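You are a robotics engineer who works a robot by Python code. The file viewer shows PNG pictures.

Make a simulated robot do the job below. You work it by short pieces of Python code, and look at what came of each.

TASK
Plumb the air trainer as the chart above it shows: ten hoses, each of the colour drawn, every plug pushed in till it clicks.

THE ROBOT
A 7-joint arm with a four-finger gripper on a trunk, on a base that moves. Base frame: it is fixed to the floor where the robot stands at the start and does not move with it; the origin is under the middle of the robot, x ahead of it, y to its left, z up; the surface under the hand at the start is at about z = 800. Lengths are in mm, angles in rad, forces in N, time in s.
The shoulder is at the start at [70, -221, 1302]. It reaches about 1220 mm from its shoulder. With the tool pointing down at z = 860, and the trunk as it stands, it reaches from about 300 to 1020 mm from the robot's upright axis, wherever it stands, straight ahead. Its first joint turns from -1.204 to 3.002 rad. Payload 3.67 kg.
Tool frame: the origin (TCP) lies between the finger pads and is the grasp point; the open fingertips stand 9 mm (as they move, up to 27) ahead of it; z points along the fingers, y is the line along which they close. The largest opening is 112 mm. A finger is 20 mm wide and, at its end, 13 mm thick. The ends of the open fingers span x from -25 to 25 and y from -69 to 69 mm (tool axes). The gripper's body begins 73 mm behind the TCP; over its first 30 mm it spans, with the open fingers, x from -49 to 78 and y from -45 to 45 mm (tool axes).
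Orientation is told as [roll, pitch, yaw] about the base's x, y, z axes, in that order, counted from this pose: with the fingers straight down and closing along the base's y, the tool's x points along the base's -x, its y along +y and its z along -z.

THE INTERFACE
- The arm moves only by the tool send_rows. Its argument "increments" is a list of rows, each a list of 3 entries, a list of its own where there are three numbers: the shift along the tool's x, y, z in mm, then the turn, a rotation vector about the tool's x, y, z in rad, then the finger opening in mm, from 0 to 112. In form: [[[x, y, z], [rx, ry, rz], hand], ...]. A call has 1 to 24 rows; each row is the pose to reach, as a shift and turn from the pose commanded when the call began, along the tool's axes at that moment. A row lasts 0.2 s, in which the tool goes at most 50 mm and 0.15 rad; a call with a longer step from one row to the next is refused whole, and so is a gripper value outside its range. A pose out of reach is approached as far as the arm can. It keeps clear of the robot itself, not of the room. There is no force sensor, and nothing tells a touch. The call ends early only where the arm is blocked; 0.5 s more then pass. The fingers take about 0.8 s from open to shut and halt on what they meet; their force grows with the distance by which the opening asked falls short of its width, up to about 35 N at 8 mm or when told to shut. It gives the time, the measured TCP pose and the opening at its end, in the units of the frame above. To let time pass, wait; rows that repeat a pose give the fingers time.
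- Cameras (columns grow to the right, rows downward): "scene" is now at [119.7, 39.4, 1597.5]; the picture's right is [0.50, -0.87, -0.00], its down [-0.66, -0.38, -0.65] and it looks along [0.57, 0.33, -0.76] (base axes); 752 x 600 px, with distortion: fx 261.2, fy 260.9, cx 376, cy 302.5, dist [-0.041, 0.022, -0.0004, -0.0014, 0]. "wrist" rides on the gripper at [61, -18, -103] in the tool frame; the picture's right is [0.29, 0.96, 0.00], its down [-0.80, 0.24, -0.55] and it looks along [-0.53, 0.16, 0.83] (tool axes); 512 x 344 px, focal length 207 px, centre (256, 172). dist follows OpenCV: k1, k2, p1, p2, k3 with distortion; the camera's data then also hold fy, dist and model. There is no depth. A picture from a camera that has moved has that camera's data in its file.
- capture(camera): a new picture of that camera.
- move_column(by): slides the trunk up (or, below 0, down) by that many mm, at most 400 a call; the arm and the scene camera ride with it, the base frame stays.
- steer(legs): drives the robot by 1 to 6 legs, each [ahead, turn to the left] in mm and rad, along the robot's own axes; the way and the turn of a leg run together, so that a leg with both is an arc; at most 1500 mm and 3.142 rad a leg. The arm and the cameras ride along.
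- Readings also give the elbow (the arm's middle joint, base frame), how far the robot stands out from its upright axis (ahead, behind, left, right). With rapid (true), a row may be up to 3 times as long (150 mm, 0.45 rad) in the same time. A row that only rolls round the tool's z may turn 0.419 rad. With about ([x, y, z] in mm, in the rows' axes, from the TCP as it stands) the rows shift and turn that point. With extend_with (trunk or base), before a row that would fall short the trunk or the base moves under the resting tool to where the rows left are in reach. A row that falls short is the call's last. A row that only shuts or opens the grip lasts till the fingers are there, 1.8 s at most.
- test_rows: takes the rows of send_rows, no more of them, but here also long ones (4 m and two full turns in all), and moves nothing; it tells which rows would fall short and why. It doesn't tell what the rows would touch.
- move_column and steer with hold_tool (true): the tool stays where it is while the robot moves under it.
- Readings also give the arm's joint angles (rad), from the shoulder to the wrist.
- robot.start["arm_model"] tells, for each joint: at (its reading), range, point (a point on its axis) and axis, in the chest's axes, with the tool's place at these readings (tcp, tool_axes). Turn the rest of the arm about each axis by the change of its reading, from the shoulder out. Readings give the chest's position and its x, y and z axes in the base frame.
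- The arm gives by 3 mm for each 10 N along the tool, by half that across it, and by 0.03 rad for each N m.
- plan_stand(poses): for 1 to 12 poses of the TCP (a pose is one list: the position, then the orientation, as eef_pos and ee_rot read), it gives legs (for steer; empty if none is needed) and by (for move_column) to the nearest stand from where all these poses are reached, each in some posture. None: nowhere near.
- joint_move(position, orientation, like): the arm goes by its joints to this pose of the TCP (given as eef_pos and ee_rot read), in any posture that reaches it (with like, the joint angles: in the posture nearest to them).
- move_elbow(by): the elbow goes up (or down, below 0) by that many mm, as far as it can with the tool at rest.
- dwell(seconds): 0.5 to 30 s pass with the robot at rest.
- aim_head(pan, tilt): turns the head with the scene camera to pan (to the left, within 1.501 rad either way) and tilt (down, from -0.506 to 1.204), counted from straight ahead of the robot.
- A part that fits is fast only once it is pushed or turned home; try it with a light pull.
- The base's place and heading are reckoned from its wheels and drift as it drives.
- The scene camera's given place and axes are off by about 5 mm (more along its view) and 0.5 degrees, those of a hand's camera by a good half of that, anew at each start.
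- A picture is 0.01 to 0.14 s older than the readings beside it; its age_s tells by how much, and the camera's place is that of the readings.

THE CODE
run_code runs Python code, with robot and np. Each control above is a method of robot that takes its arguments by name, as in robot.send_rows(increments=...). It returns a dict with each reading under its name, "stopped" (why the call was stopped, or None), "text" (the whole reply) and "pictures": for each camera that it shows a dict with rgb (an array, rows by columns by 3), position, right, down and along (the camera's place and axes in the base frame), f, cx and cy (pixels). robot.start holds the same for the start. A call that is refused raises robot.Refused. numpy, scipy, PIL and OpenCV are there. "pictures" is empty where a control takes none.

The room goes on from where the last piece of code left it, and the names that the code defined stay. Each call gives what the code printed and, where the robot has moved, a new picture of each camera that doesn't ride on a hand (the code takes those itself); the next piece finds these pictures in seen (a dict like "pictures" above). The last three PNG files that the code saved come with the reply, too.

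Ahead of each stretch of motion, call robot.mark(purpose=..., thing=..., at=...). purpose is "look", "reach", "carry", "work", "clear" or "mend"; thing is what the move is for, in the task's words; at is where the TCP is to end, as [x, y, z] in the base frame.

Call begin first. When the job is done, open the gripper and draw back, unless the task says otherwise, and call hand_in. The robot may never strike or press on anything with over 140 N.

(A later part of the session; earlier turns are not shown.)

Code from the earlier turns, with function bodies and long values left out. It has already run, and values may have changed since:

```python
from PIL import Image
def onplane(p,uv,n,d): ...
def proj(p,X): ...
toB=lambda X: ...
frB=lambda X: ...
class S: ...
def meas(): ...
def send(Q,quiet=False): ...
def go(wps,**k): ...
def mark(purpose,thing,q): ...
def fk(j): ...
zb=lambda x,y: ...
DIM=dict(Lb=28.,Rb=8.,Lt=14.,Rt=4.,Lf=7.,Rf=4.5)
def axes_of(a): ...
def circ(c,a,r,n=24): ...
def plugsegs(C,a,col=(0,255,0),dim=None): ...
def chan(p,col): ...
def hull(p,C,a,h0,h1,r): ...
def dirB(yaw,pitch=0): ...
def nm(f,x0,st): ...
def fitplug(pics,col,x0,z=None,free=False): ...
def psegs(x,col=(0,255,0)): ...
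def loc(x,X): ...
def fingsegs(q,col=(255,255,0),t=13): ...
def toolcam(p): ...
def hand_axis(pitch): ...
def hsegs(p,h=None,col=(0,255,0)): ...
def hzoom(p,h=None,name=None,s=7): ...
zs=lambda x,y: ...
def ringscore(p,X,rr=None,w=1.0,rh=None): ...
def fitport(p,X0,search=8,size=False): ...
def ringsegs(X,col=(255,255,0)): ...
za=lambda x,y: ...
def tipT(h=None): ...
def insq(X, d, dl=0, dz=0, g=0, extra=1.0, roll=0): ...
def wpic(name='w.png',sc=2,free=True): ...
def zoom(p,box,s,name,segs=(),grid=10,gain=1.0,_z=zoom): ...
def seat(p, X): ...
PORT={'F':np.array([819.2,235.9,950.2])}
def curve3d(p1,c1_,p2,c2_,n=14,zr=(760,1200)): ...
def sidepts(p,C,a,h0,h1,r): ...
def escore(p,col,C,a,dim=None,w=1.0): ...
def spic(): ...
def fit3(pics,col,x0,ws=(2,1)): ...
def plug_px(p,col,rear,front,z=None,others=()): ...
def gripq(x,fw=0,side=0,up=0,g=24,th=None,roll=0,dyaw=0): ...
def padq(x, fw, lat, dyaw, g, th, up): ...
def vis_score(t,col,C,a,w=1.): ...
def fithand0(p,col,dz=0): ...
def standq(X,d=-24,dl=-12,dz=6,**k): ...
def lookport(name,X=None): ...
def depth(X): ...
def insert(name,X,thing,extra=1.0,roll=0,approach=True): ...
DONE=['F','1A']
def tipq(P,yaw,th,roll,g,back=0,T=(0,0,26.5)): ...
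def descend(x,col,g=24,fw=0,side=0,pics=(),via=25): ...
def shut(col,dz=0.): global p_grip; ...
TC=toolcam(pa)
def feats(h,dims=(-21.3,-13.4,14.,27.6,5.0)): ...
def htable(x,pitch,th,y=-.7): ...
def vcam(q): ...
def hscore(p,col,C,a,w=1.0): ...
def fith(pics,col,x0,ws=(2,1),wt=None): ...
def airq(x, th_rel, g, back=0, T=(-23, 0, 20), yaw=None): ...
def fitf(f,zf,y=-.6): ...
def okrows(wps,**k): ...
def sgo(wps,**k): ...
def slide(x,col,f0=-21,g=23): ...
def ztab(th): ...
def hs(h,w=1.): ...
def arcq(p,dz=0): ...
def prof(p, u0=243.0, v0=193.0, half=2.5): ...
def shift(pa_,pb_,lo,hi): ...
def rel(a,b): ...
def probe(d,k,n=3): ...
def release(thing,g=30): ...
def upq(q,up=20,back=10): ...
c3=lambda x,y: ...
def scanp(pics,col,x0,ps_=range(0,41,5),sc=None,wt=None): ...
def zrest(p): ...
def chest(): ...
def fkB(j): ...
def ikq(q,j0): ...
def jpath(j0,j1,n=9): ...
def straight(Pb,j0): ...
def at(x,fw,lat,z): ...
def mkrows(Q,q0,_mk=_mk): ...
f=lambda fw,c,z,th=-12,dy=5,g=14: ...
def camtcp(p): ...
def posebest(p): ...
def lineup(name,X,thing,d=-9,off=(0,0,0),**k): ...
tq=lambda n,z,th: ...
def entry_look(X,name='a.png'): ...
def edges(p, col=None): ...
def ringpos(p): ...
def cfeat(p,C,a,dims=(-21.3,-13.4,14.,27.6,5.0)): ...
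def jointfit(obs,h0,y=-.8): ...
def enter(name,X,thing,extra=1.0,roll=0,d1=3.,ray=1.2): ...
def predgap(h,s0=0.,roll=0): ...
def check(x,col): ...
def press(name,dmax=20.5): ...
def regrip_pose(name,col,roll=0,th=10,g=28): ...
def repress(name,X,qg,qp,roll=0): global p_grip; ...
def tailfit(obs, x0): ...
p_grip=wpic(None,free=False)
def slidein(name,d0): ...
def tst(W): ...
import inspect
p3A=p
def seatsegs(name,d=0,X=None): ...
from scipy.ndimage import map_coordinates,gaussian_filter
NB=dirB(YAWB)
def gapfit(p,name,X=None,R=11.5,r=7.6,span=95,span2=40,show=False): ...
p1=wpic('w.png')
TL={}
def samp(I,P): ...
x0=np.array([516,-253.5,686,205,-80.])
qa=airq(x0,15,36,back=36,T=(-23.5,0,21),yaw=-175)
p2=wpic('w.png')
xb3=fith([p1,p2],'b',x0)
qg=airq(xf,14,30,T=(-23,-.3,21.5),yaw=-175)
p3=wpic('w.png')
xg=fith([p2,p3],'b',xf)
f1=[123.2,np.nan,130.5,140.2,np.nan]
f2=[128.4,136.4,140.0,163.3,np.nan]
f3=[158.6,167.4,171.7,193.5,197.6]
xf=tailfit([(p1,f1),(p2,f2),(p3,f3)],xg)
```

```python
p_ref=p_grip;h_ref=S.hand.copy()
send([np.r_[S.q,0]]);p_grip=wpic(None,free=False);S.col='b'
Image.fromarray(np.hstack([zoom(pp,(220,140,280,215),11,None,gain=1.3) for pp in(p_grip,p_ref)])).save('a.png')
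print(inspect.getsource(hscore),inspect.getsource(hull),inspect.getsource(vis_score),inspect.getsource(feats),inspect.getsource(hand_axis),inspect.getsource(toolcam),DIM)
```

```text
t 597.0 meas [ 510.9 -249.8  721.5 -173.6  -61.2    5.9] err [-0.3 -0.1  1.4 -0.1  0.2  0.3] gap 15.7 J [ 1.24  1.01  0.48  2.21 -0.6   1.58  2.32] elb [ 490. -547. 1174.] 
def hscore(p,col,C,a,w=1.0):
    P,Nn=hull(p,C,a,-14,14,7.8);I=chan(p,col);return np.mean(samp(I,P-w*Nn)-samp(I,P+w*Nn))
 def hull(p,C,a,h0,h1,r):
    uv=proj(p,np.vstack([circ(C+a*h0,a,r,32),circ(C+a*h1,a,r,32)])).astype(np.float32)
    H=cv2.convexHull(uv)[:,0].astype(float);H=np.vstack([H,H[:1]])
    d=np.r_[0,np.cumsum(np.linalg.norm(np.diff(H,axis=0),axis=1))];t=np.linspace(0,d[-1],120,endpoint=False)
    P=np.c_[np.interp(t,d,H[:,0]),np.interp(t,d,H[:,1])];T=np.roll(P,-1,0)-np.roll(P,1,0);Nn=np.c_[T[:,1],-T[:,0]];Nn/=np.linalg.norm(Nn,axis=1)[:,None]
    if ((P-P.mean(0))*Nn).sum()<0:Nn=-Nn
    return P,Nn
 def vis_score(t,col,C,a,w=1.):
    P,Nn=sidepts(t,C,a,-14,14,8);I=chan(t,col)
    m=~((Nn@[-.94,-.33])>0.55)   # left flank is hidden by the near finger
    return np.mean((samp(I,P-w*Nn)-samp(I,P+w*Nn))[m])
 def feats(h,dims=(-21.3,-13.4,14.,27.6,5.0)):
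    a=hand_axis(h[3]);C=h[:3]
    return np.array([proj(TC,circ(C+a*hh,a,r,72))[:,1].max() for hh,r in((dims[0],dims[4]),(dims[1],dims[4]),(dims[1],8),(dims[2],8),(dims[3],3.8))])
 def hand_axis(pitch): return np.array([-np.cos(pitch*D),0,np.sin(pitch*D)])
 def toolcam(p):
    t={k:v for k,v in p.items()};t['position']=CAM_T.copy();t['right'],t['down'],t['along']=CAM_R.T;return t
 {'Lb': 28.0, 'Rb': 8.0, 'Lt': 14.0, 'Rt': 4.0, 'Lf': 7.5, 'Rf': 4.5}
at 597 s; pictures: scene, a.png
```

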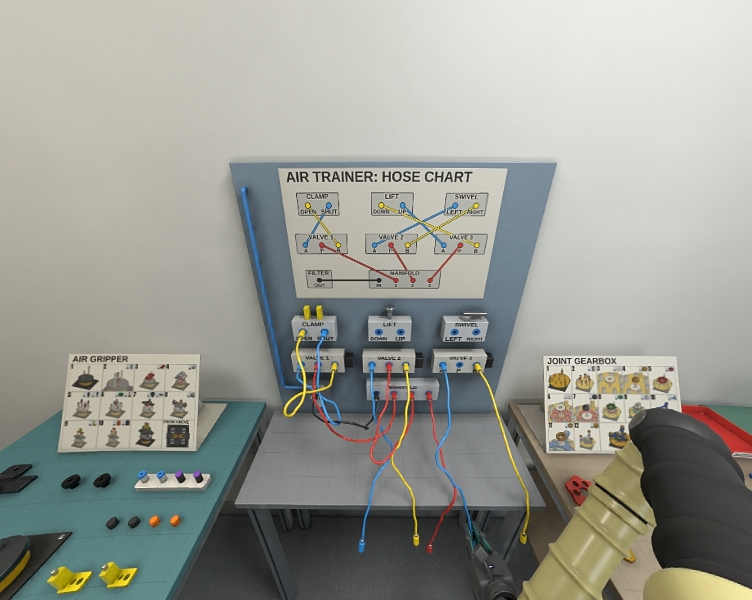

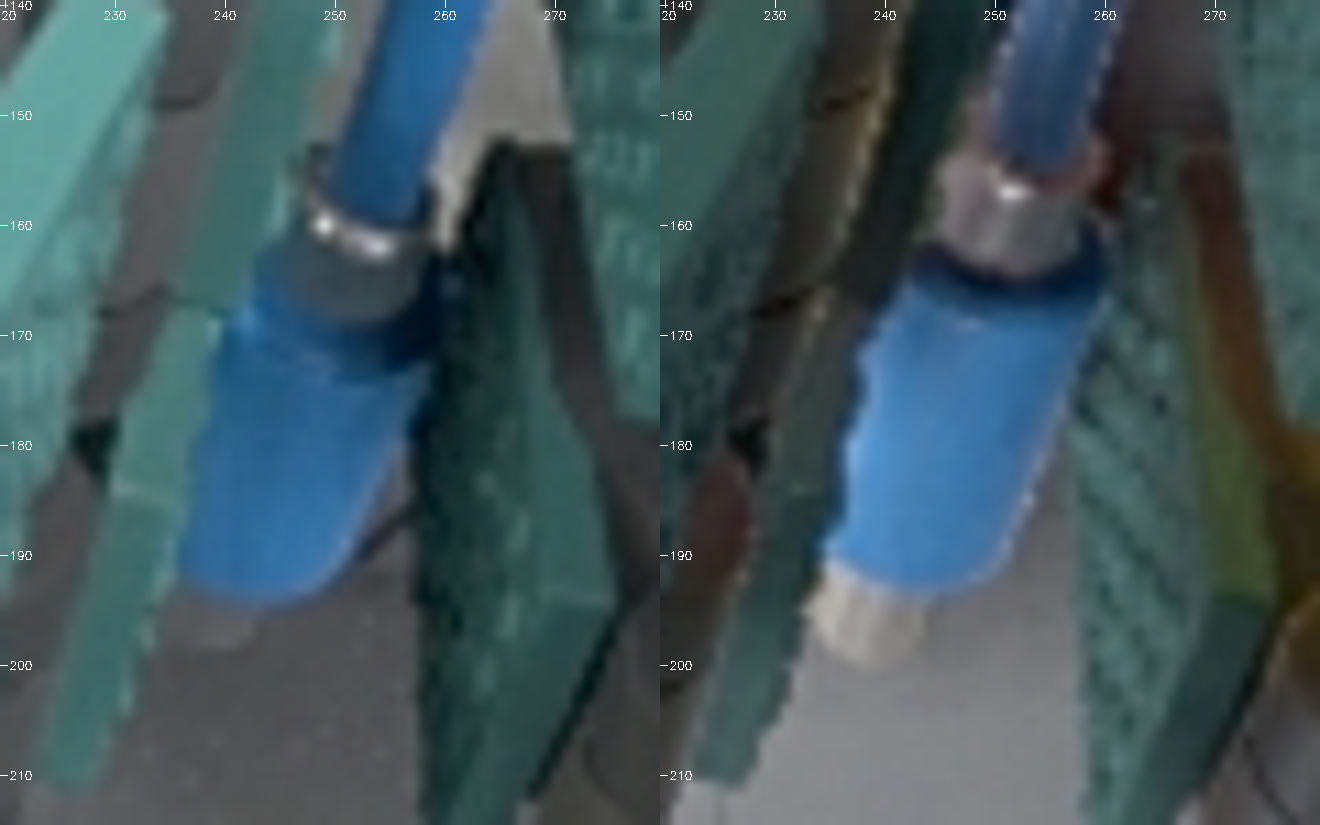

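```python
def redge(p,col,rows=range(179,189)):
    I=chan(p,col);out=[]
    for r_ in rows:
        xs=np.arange(244,262,.05);v=samp(I,np.c_[xs,np.full_like(xs,r_)]);g=-np.gradient(gaussian_filter(v,8));i=g.argmax();w=np.clip(g-.5*g[i],0,None)*(abs(xs-xs[i])<2);out.append((xs*w).sum()/w.sum())
    return np.array(out)
def medge(h,rows=range(179,189)):
    a=hand_axis(h[3]);P,Nn=hull(TC,h[:3],a,-14,14,8);m=Nn[:,0]>.6;o=np.argsort(P[m,1]);return np.interp(list(rows),P[m,1][o],P[m,0][o])
def depthscan(p,col,f,zs=(15,17,19,21,23,25),cal=0):
    e=redge(p,col)
    for z in zs:
        import io,contextlib
        with contextlib.redirect_stdout(io.StringIO()): h=fitf(f,lambda x,p_:z).copy()
        print(h.round(1),'feat res',(feats(h)-np.array([.2,.4,-.7,.2,-.1])-f).round(1),'edge',round((e-medge(h)).mean()-cal,2),'tip',tipT().round(1))
e0=redge(p_ref,'b');print(e0.round(1),(e0-medge(h_ref)).round(2));cal=(e0-medge(h_ref)).mean()
e1=redge(p3A,'b');print((e1-medge(h_ref)).round(2))
fg=np.array([160.0,168.9,173.3,194.4,198.5]);print(redge(p_grip,'b').round(1))
depthscan(p_grip,'b',fg,cal=cal)
```

```text
[254.3 253.9 253.6 253.3 253.  252.7 252.3 252.1 251.7 251.3] [-0.9  -0.83 -0.76 -0.67 -0.51 -0.46 -0.38 -0.22 -0.21 -0.19]
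[-0.49 -0.4  -0.31 -0.35 -0.34 -0.41 -0.39 -0.37 -0.31 -0.3 ]
[256.2 255.5 255.  254.6 254.2 253.8 253.3 252.8 252.3 251.9]
[-18.2  -0.6  15.   18.5] feat res [ 0.6 -0.7 -0.1 -0.   0.1] edge -1.29 tip [-44.7  -0.6  23.9]
[-19.7  -0.6  17.   17.8] feat res [ 0.7 -0.6 -0.1 -0.1  0.2] edge -0.7 tip [-46.3  -0.6  25.6]
[-21.2  -0.6  19.   17.2] feat res [ 0.7 -0.6 -0.2 -0.2  0.3] edge -0.13 tip [-48.   -0.6  27.3]
[-22.8  -0.6  21.   16.5] feat res [ 0.8 -0.6 -0.3 -0.3  0.3] edge 0.42 tip [-49.6  -0.6  29. ]
[-24.3  -0.6  23.   15.9] feat res [ 0.9 -0.6 -0.4 -0.3  0.4] edge 0.96 tip [-51.2  -0.6  30.7]
[-25.9  -0.6  25.   15.2] feat res [ 1.  -0.5 -0.4 -0.4  0.4] edge 1.48 tip [-52.9  -0.6  32.4]
at 597 s; pictures: none, as the robot has not moved
```

```python
fitf(fg,lambda x,p_:19.6)
X=PORT['L_UP']+[1.5,0,0];qs=standq(X,dl=-9,dz=4,extra=.5,roll=0)
W=[(498,-251,750,-174,-57,3,0),(488,-258,812,-174,-34,0,0),(505,-280,887,-160,-11,0,0),(552,-290,982,-115,2,0,0),(595,-255,1062,-65,10,0,0),(625,-170,1150,-25,15,0,0),(668,-88,1212,-5,17,0,0),qs]
print(qs.round(1))
mark('carry','blue hose plug to lift UP',qs)
sgo(W,v=38)
p,X2,X3=lookport('L_UP',X)
```

```text
hand [-21.7  -0.6  19.6  17. ] [ 0.8 -0.6 -0.2 -0.2  0.3] tip [-48.5  -0.6  27.8]
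[ 743.9  -56.4 1215.7    0.3   17.5    0.     0. ]
t 604.7 meas [ 743.6  -55.8 1213.5    0.2   17.4    0.1] err [-0.3  0.6 -2.2 -0.1 -0.1  0.1] gap 15.7 J [ 2.21  0.9   1.04  2.04  1.62  1.32 -1.82] elb [ 502. -496. 1495.] 
L_UP prior [ 822.5  -47.7 1199.8] on face [ 822.5  -47.7 1199.7] on row [ 822.3  -47.8 1199.8] score 101
hand shift [-0.6 -0.6  4.1] 30
at 605 s; pictures: scene, w.png, a.png
```

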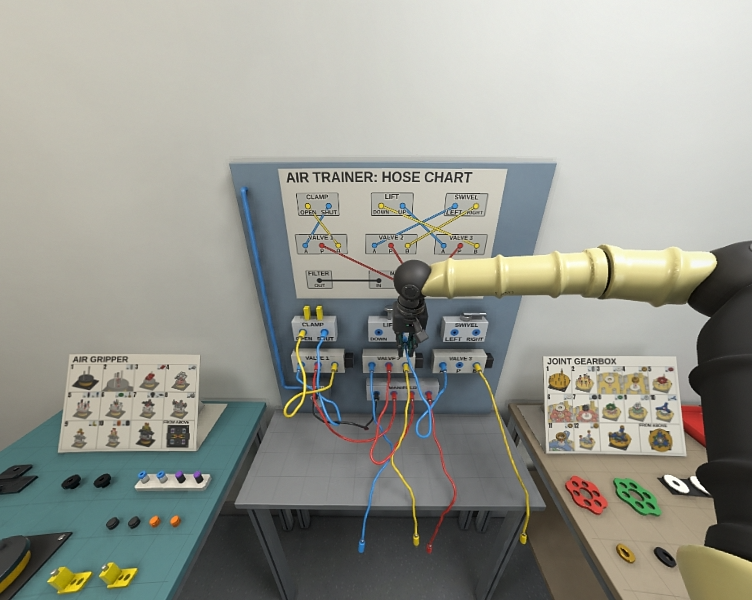

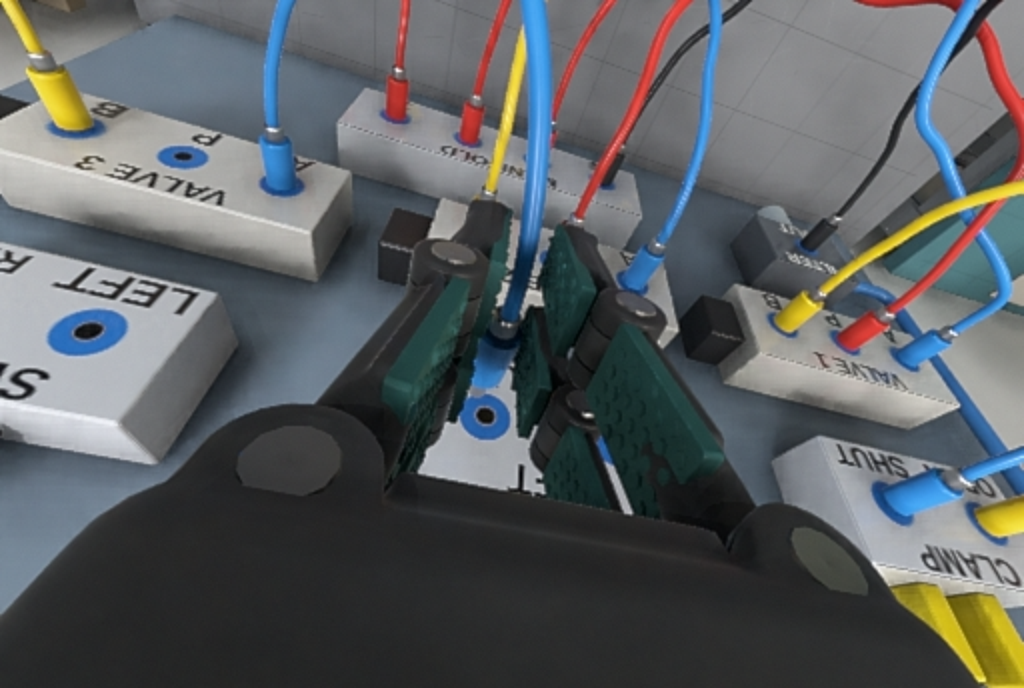

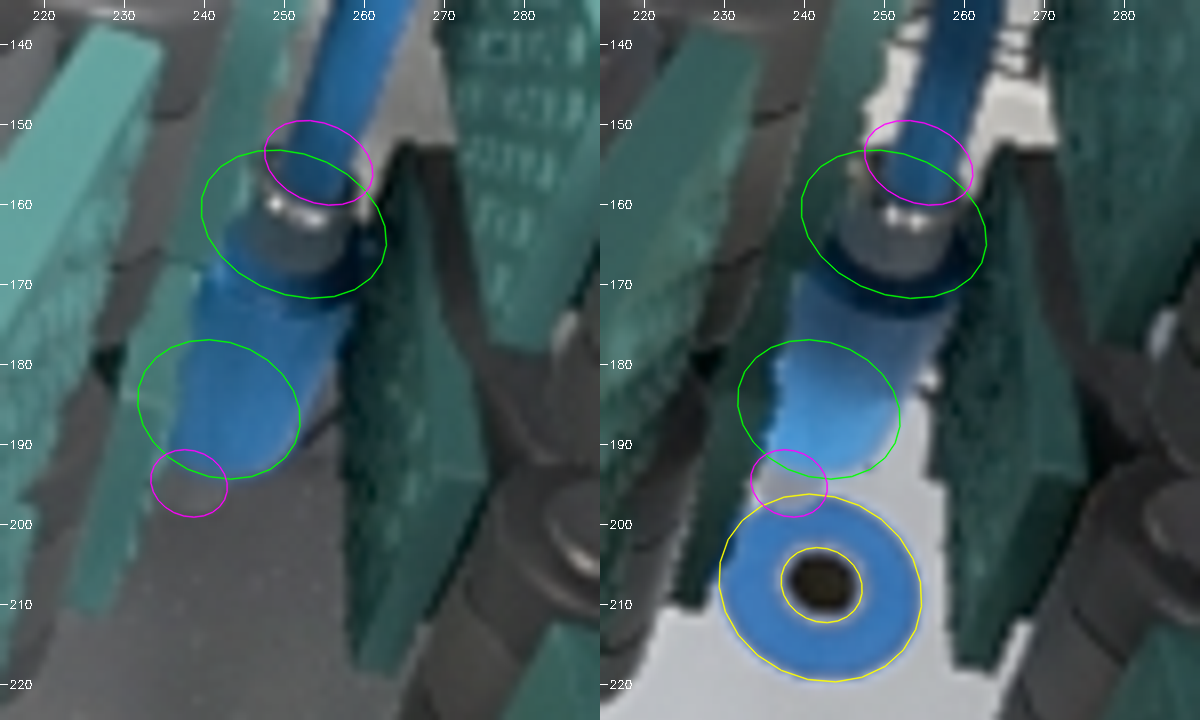

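```python
pLU=p
X=np.array([822.6,-47.7,1199.7])
enter('L_UP',X,'blue hose plug into lift UP',extra=1.2,roll=0,d1=3.5,ray=.6);
```

```text
ring on axis at depth -4.5 miss px [0.2 0.1] score 44 seat (np.float64(-3.9), np.float64(52.0)) arm depth [-2.5  0.4 -1.8] cam [-2.4  0.5  0.2] tilt err -0.79
at 607 s; pictures: scene, a.png
```

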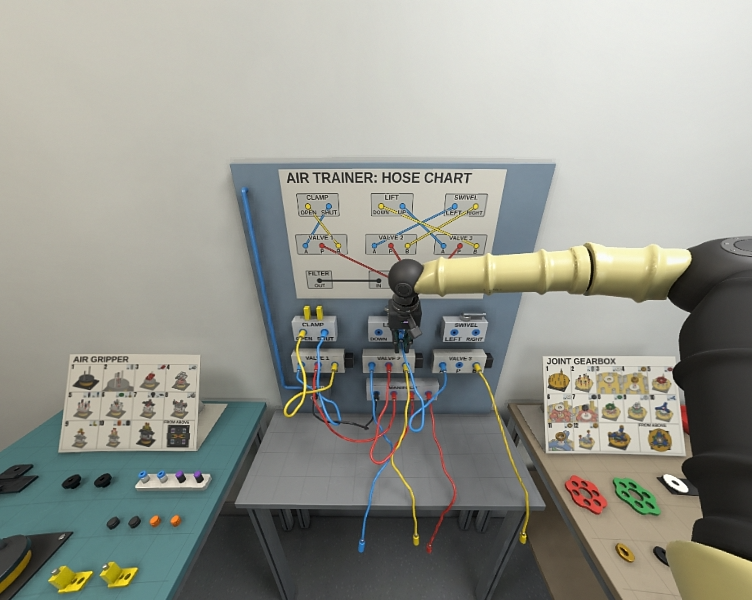

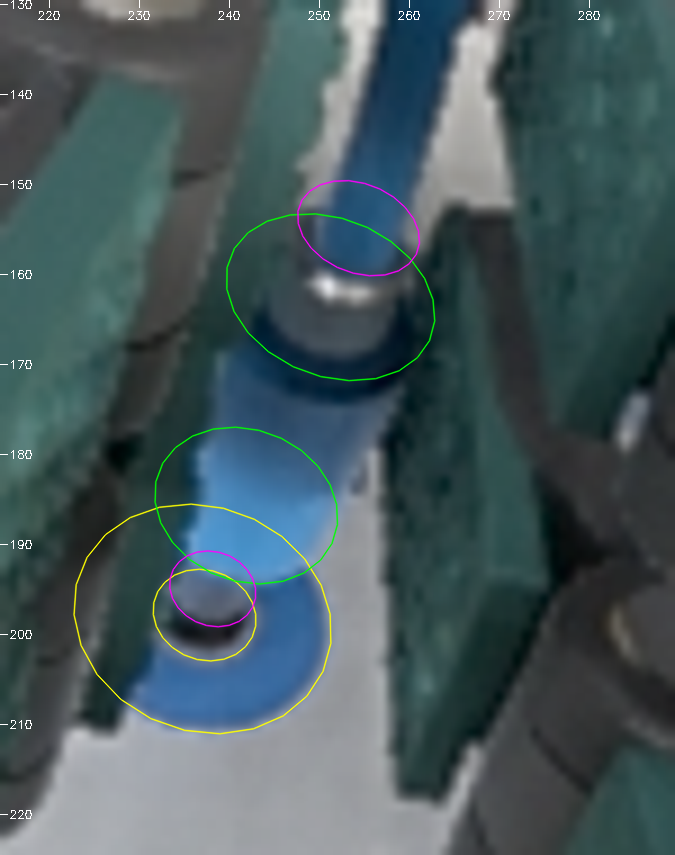

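```python
pe=S.pics[-1];X2,u,v=fitport(pe,X,search=5)
T=toB(onplane(pe,(237.4,193.7),NB,frB(X2)@NB));print(X2.round(1),u.round(1),T.round(1),(T-X2).round(1))
print('tip in tool',(pe['R'].T@(frB(T)-pe['tcp'])).round(1),tipT().round(1),(meas()-S.q).round(1))
Image.fromarray(np.hstack([zoom(pp,(225,145,270,215),10,None,gain=1.5) for pp in(p_grip,pLU,pe)])).save('a.png')
```

```text
[ 822.6  -47.3 1200.1] [237.3 197.8] [ 822.6  -47.8 1196.2] [ 0.  -0.5 -3.9]
tip in tool [-50.   -1.1  30.9] [-48.5  -0.6  27.8] [-5.8  0.6 -1.1 -0.2 -0.8 -0.2]
at 607 s; pictures: a.png
```

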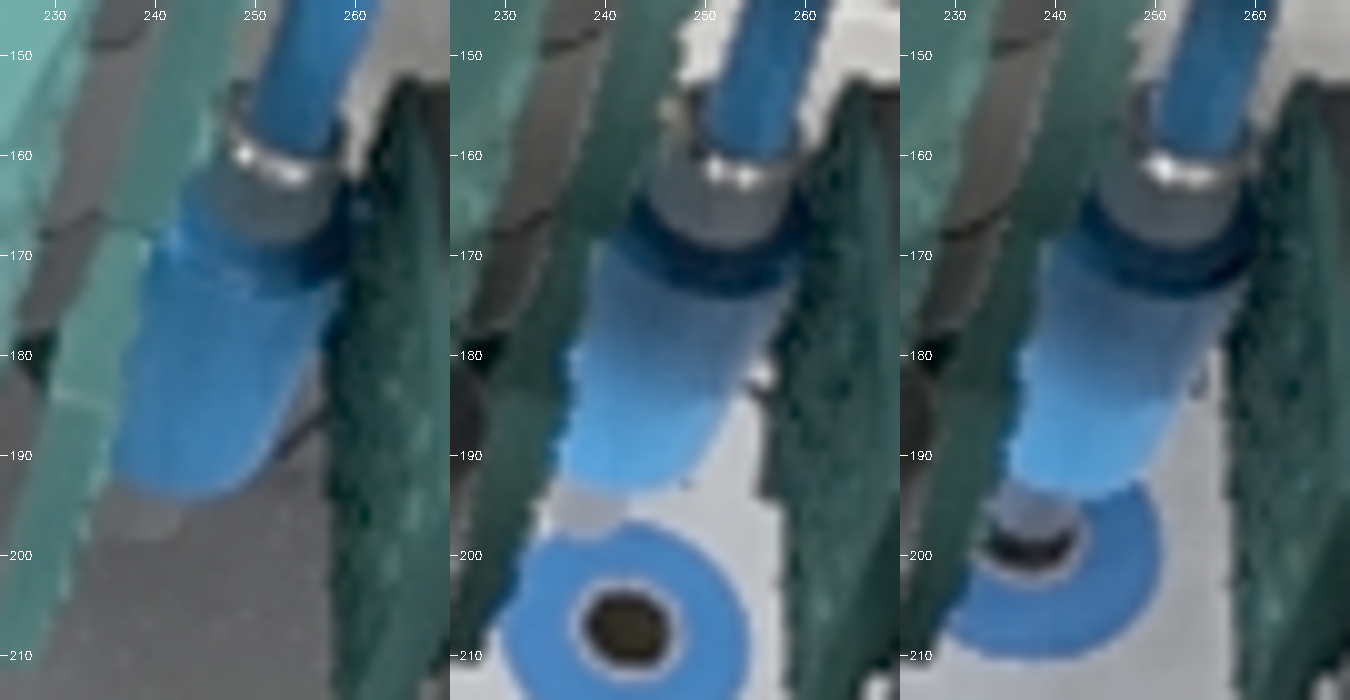

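```python
S.hand=np.array([-23.4,-.8,22.2,17.8]);print(tipT().round(1))
X=np.array([822.6,-47.5,1200.5]);S.X=X;S.k=k=dict(extra=.6,roll=0)
mark('mend','blue hose plug into lift UP',insq(X,12.5,**k))
send([insq(X,-1,dz=-2.5,**k),insq(X,-4,dz=-.5,**k),insq(X,-3,dz=1.2,**k),insq(X,-1,dz=.6,**k),insq(X,1,**k),insq(X,3.5,**k),insq(X,3.5,**k)],quiet=True)
entry_look(X);
```

```text
[-50.1  -0.8  30.8]
ring on axis at depth 1.5 miss px [-0.2 -0.1] score 25 seat (np.float64(2.8), np.float64(50.1)) arm depth [ 3.3  0.  -1. ] cam [ 2.2  1.1 -1. ] tilt err -0.07
at 608 s; pictures: scene, a.png
```

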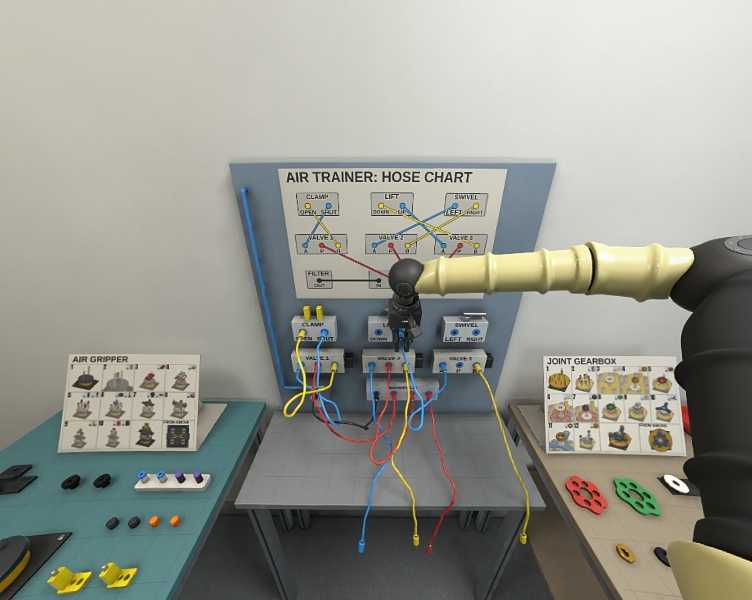

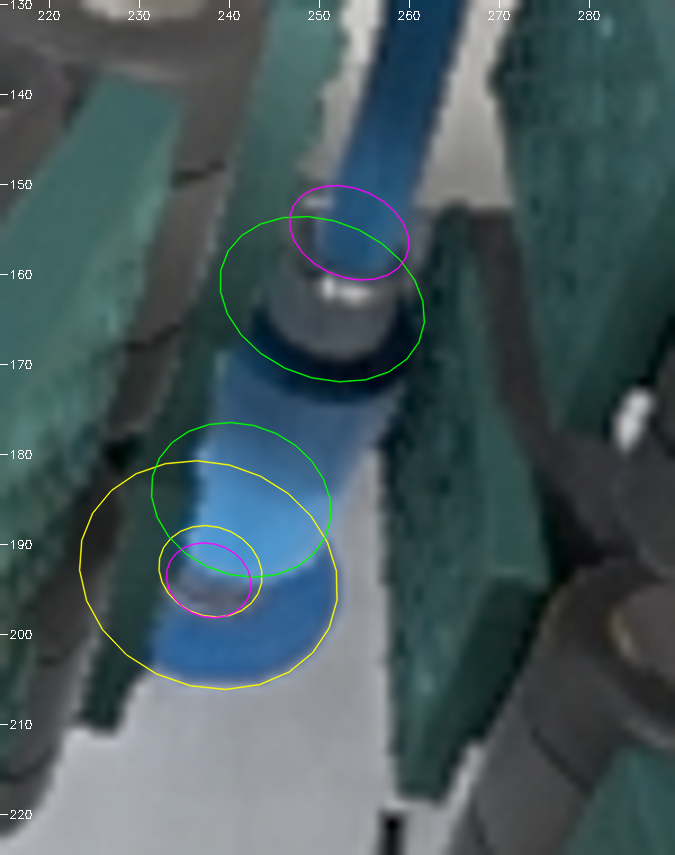

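```python
mark('work','blue hose plug into lift UP',insq(X,12.5,**k))
r=slidein('L_UP',3.5);print(r,[gapfit(pp,'L_UP') for pp in S.pics[-2:]])
```

```text
seat 2.8 -> 6.3 arm [ 6.4  0.8 -2.6] tilt err -0.18
pressed: tip at [13.7  0.1 -0.7] seat 12.8 edges [ 8.91 13.91  5.01] tilt err -0.8
more: tip at [13.4 -0.  -1. ] edges [ 8.84 13.78  4.93] tilt err -1.0
pulled to 11.8 : tip at [14.  -0.2 -1.8] edges [ 8.86 14.07  5.21] moved px 0.28
HOLDS port est [ 823.9  -47.6 1199.2]
True [(np.float64(0.05), array([ 0.4, -0. ]), np.float64(0.17)), (np.float64(0.38), array([ 0.2, -0.6]), np.float64(0.17))]
at 612 s; pictures: scene, a.png
```

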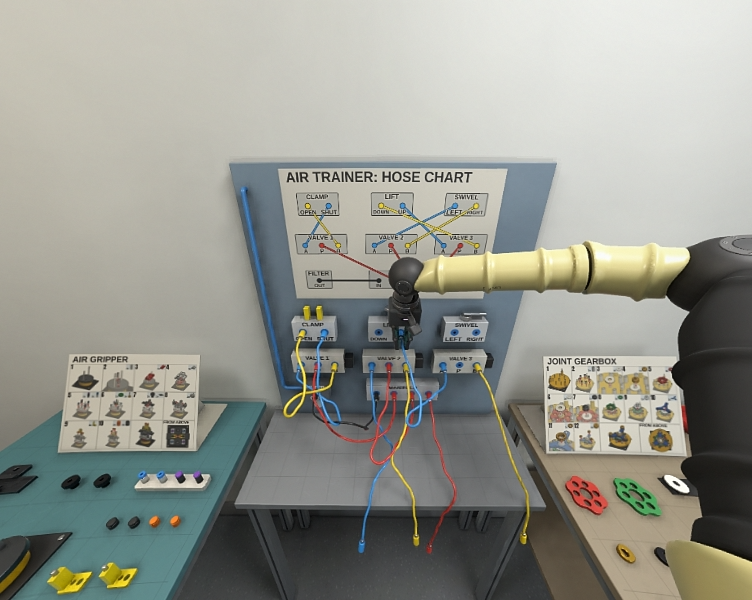

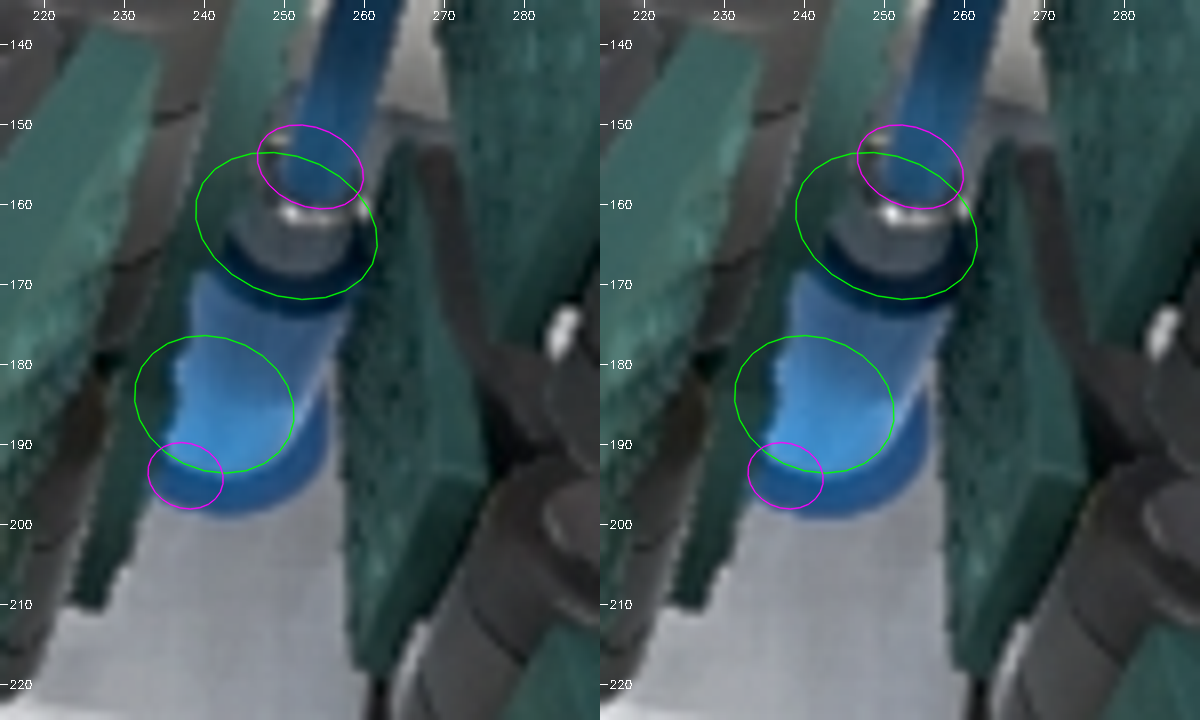

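```python
DONE.append('L_UP')
ps=spic()
xr=fith([p1,p2,p3],'r',np.r_[TL['r3'],90,-80])
xy=fith([p1,p2],'y',np.r_[TL['y3'],180,-76])
xy2=fith([p1,p2,p3],'y',np.r_[TL['y2'],90,-80])
ims=[]
for pp in(p1,p2,p3,ps):
    u=proj(pp,frB(xr[:3])).round().astype(int);ims.append(zoom(pp,(u[0]-18,u[1]-30,u[0]+18,u[1]+20),10,None,psegs(xr),gain=1.4))
Image.fromarray(np.hstack(ims)).save('a.png')
print([ (n_,gapfit(pLU,n_)[0]) for n_ in('C_SHUT','C_OPEN','1A','1P','1B','F','2A','3A','3B','M3','M2')])
qa=airq(xr,15,36,back=36,T=(-23.5,0,21),yaw=-175);print(qa.round(1))
```

```text
plugh [ 545.4 -147.4  572.1   70.1  -87.3] 45.1
plugh [524.1 -94.4 680.9 190.2 -79.4] 67.0
plugh [ 536.4 -415.1  674.2  122.5 -174.8] 35.5
[('C_SHUT', np.float64(2.65)), ('C_OPEN', np.float64(0.76)), ('1A', np.float64(-1.54)), ('1P', np.float64(-1.26)), ('1B', np.float64(0.71)), ('F', np.float64(1.62)), ('2A', np.float64(-0.18)), ('3A', np.float64(1.06)), ('3B', np.float64(1.95)), ('M3', np.float64(-1.51)), ('M2', np.float64(-1.45))]
[ 496.  -153.3  608.5 -175.   -76.1   -2.4   36. ]
at 612 s; pictures: a.png
```

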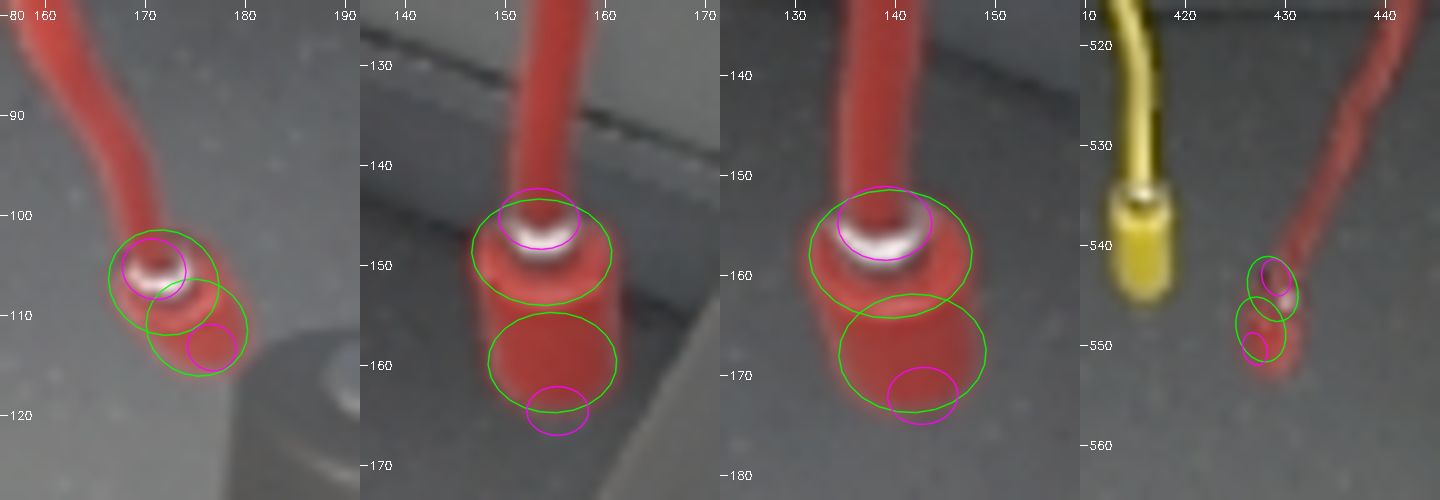

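```python
qa=airq(xr,17,36,back=36,T=(-23.5,0,21),yaw=-175);qg=airq(xr,16,30,T=(-23,-.3,21.5),yaw=-175)
q=np.r_[S.q,28]
W=[upq(q,up=30),(690,-80,1270,-22,11,0,28),(595,-135,1160,-72,2,0,30),(540,-190,990,-130,0,0,34),(497,-178,850,-168,-14,0,36),(478,-168,725,-178,-45,0,36),qa]
print(qa.round(1),qg.round(1));tst(W+[qg])
j=np.array([1.24,1.01,0.48,2.21,-0.6,1.58,2.32])
for q_ in(W[-2],qa,qg):
    j,e,m=ikq(np.array(q_,float),j);print(j.round(2),np.round(e,2),round(m,2),toB(fkB(j)[2][3]).round(0))
```

```text
[ 497.4 -153.2  610.2 -175.   -74.1   -2.4   36. ] [ 530.7 -150.1  599.8 -175.   -75.1   -2.4   30. ]
every row is in reach
[ 0.63  1.13  1.35  2.33 -0.32  1.39  1.94] 0.03 0.19 [ 379. -602. 1092.]
[ 0.19  0.91  1.64  1.87 -1.06  1.37  2.16] 0.01 0.63 [ 291. -557.  962.]
[ 0.24  0.89  1.65  1.82 -1.05  1.34  2.19] 0.01 0.66 [ 304. -546.  958.]
at 612 s; pictures: scene
```

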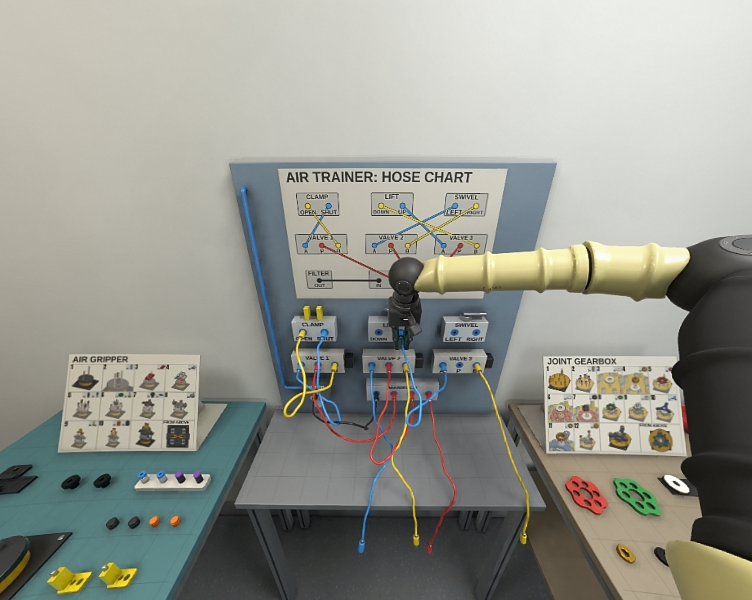

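```python
q=release('blue hose plug in lift UP',g=28)
W[0]=upq(q,up=30)
mark('reach','red hose, free plug',qg)
sgo(W[:-2]+[(480,-165,700,-178,-50,0,36)])
p1=wpic('w.png')
```

```text
t 620.0 meas [ 478.3 -165.5  699.3 -178.2  -50.    -0.1] err [-1.7 -0.5 -0.7 -0.2 -0.  -0.1] gap 35.7 J [ 1.18  0.85  0.61  2.26 -0.31  1.58  2.4 ] elb [ 529. -481. 1138.]
at 620 s; pictures: scene, w.png
```

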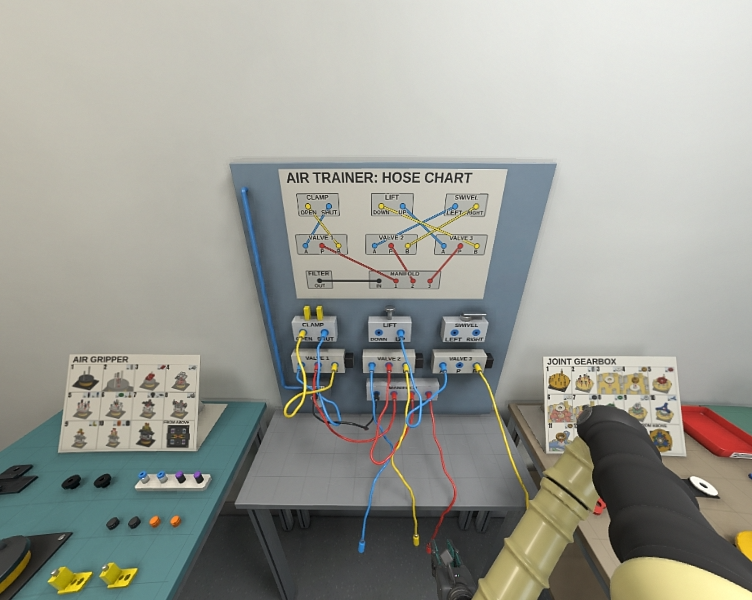

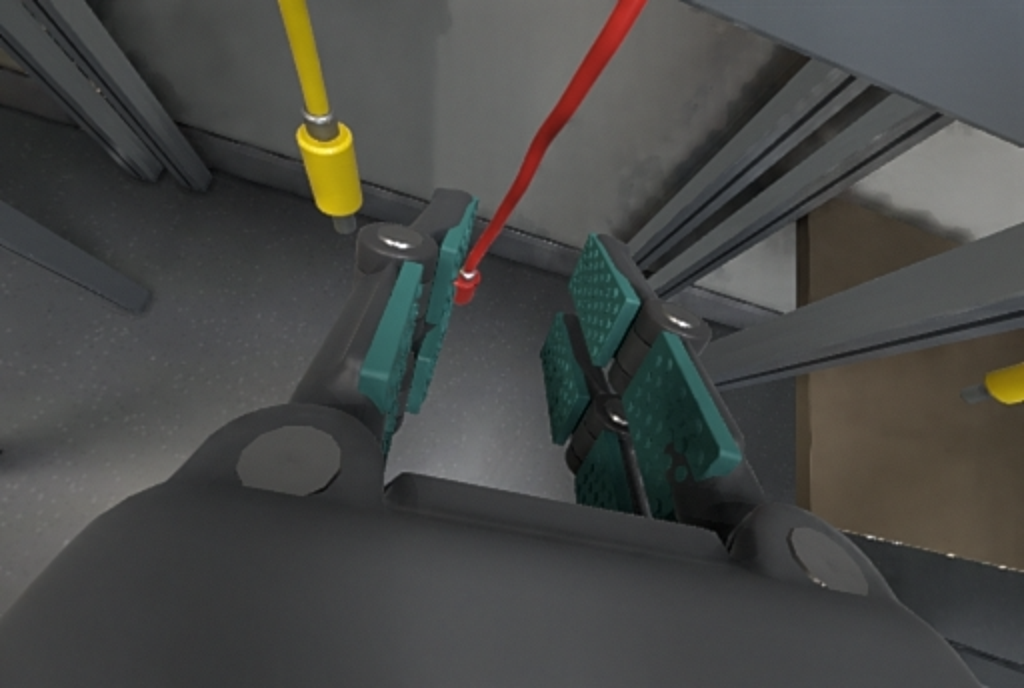

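```python
sgo([qa],v=34)
p2=wpic('w.png')
xr2=fith([p1,p2],'r',xr)
a=zoom(p2,(215,110,285,190),10,None,psegs(xr2),gain=1.4);b=zoom(p1,(215,122,250,162),20,None,gain=1.4);Image.fromarray(np.hstack([a,b])).save('a.png');print(p2['R'].T@(frB(xr2[:3])-p2['tcp']))
zoom(p2,(225,115,275,185),12,'b.png',gain=1.5);
```

```text
t 621.4 meas [ 496.9 -154.3  609.5 -175.   -74.    -2.2] err [-0.5 -1.1 -0.7 -0.   0.1  0.3] gap 35.7 J [ 0.9   0.7   0.68  1.88 -0.67  1.81  2.52] elb [ 498. -426. 1022.] 
plugh [ 548.1 -147.4  565.8   58.1  -88. ] 36.1
[-28.679   0.296  61.665]
at 621 s; pictures: scene, w.png, a.png, b.png
```

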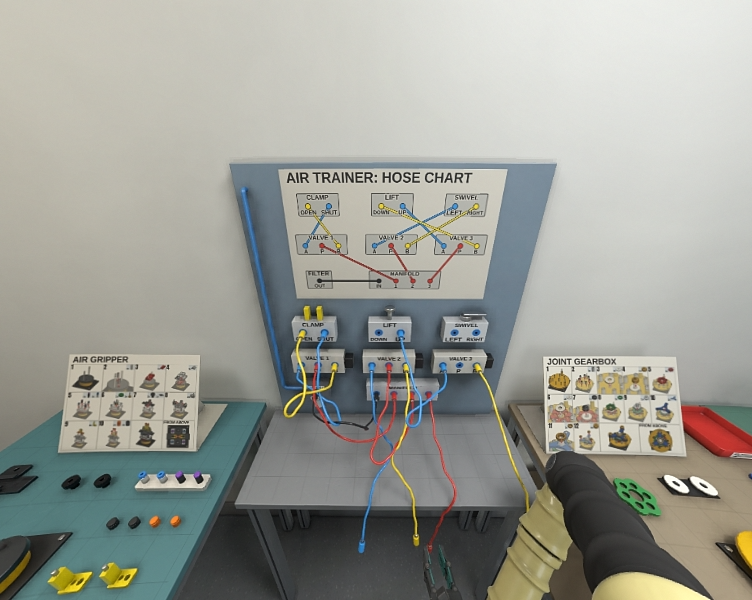

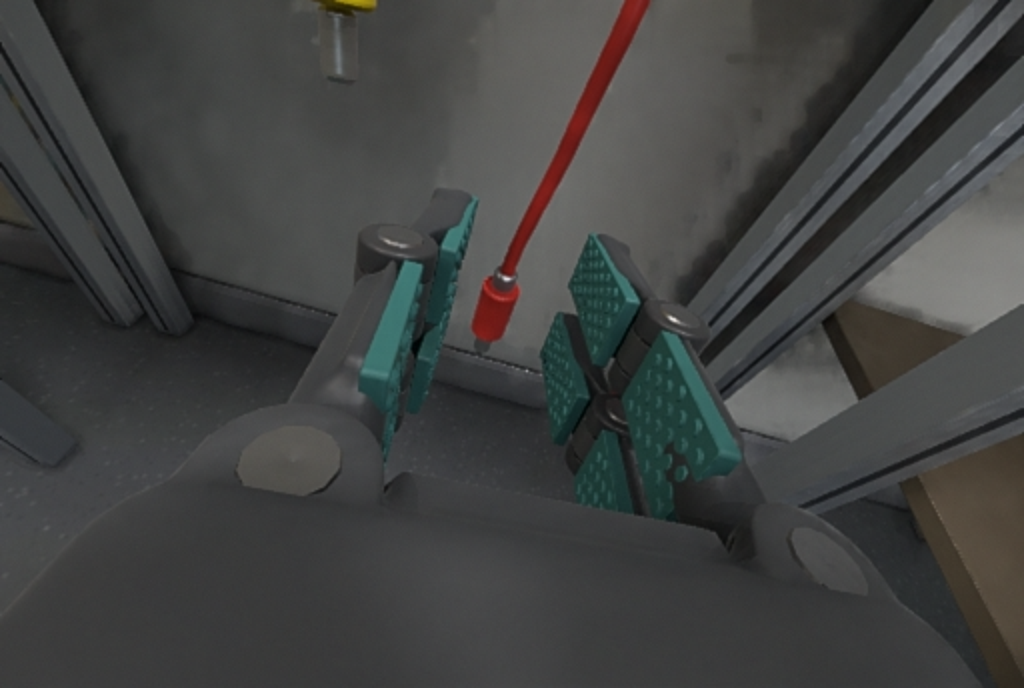

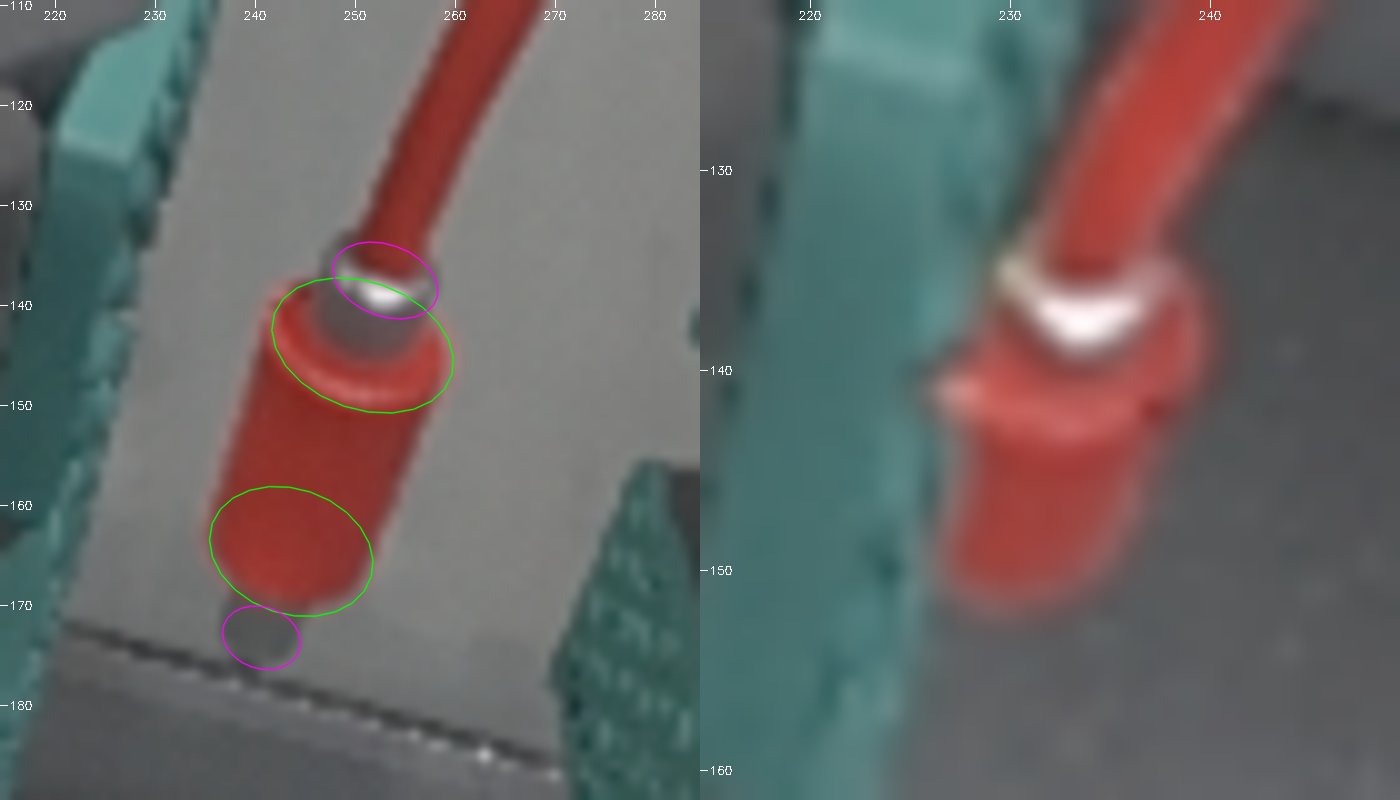

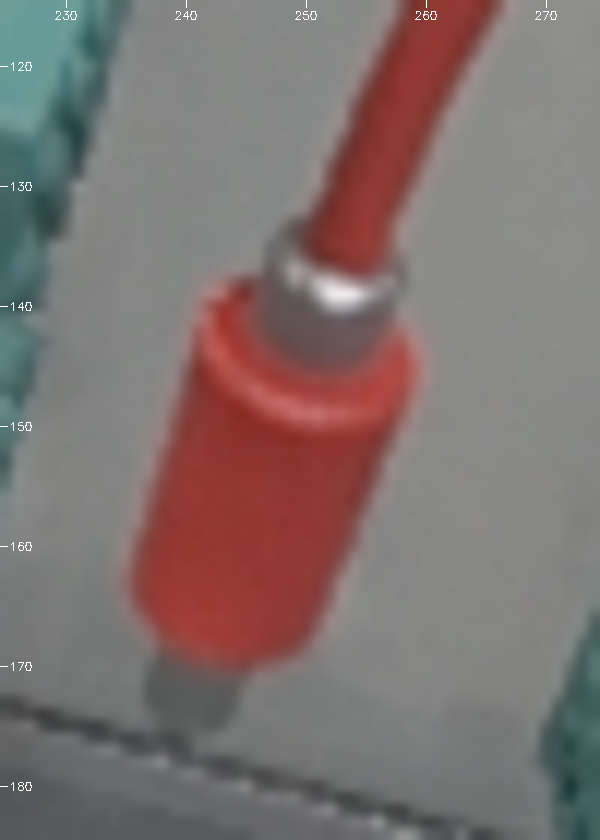

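```python
f1=[135.8,np.nan,142.5,152.0,np.nan];f2=[137.6,145.8,149.4,170.3,176.2]
xf=tailfit([(p1,f1),(p2,f2)],xr2)
qg=airq(xf,13,30,T=(-23.3,-.3,21),yaw=-175);print(qg.round(1))
sgo([qg],v=20)
p3=wpic('w.png');xg=fith([p2,p3],'r',xf);print(p3['R'].T@(frB(xg[:3])-p3['tcp']),p3['R'].T@dirB(xg[3],xg[4]))
zoom(p3,(220,140,280,215),11,'a.png',gain=1.5);
```

```text
in tool [-27.1  61.4  11.5] [ 0.5  0.1 -0.9  0.5 -0.5 -0.6 -0.   0.7] -> [ 548.3 -147.4  567.4  165.1  -85.3]
[ 535.4 -149.6  595.9 -175.1  -72.6   -1.6   30. ]
t 622.6 meas [ 534.1 -150.7  597.3 -175.2  -72.7   -1.5] err [-1.3 -1.1  1.4 -0.1 -0.1  0.1] gap 30.3 J [ 0.91  0.71  0.73  1.83 -0.64  1.71  2.51] elb [ 503. -427. 1028.] 
plugh [ 545.5 -147.1  568.7  197.8  -94.4] 36.6
[-23.519  -1.178  19.104] [-0.929  0.009  0.37 ]
at 623 s; pictures: scene, w.png, a.png
```

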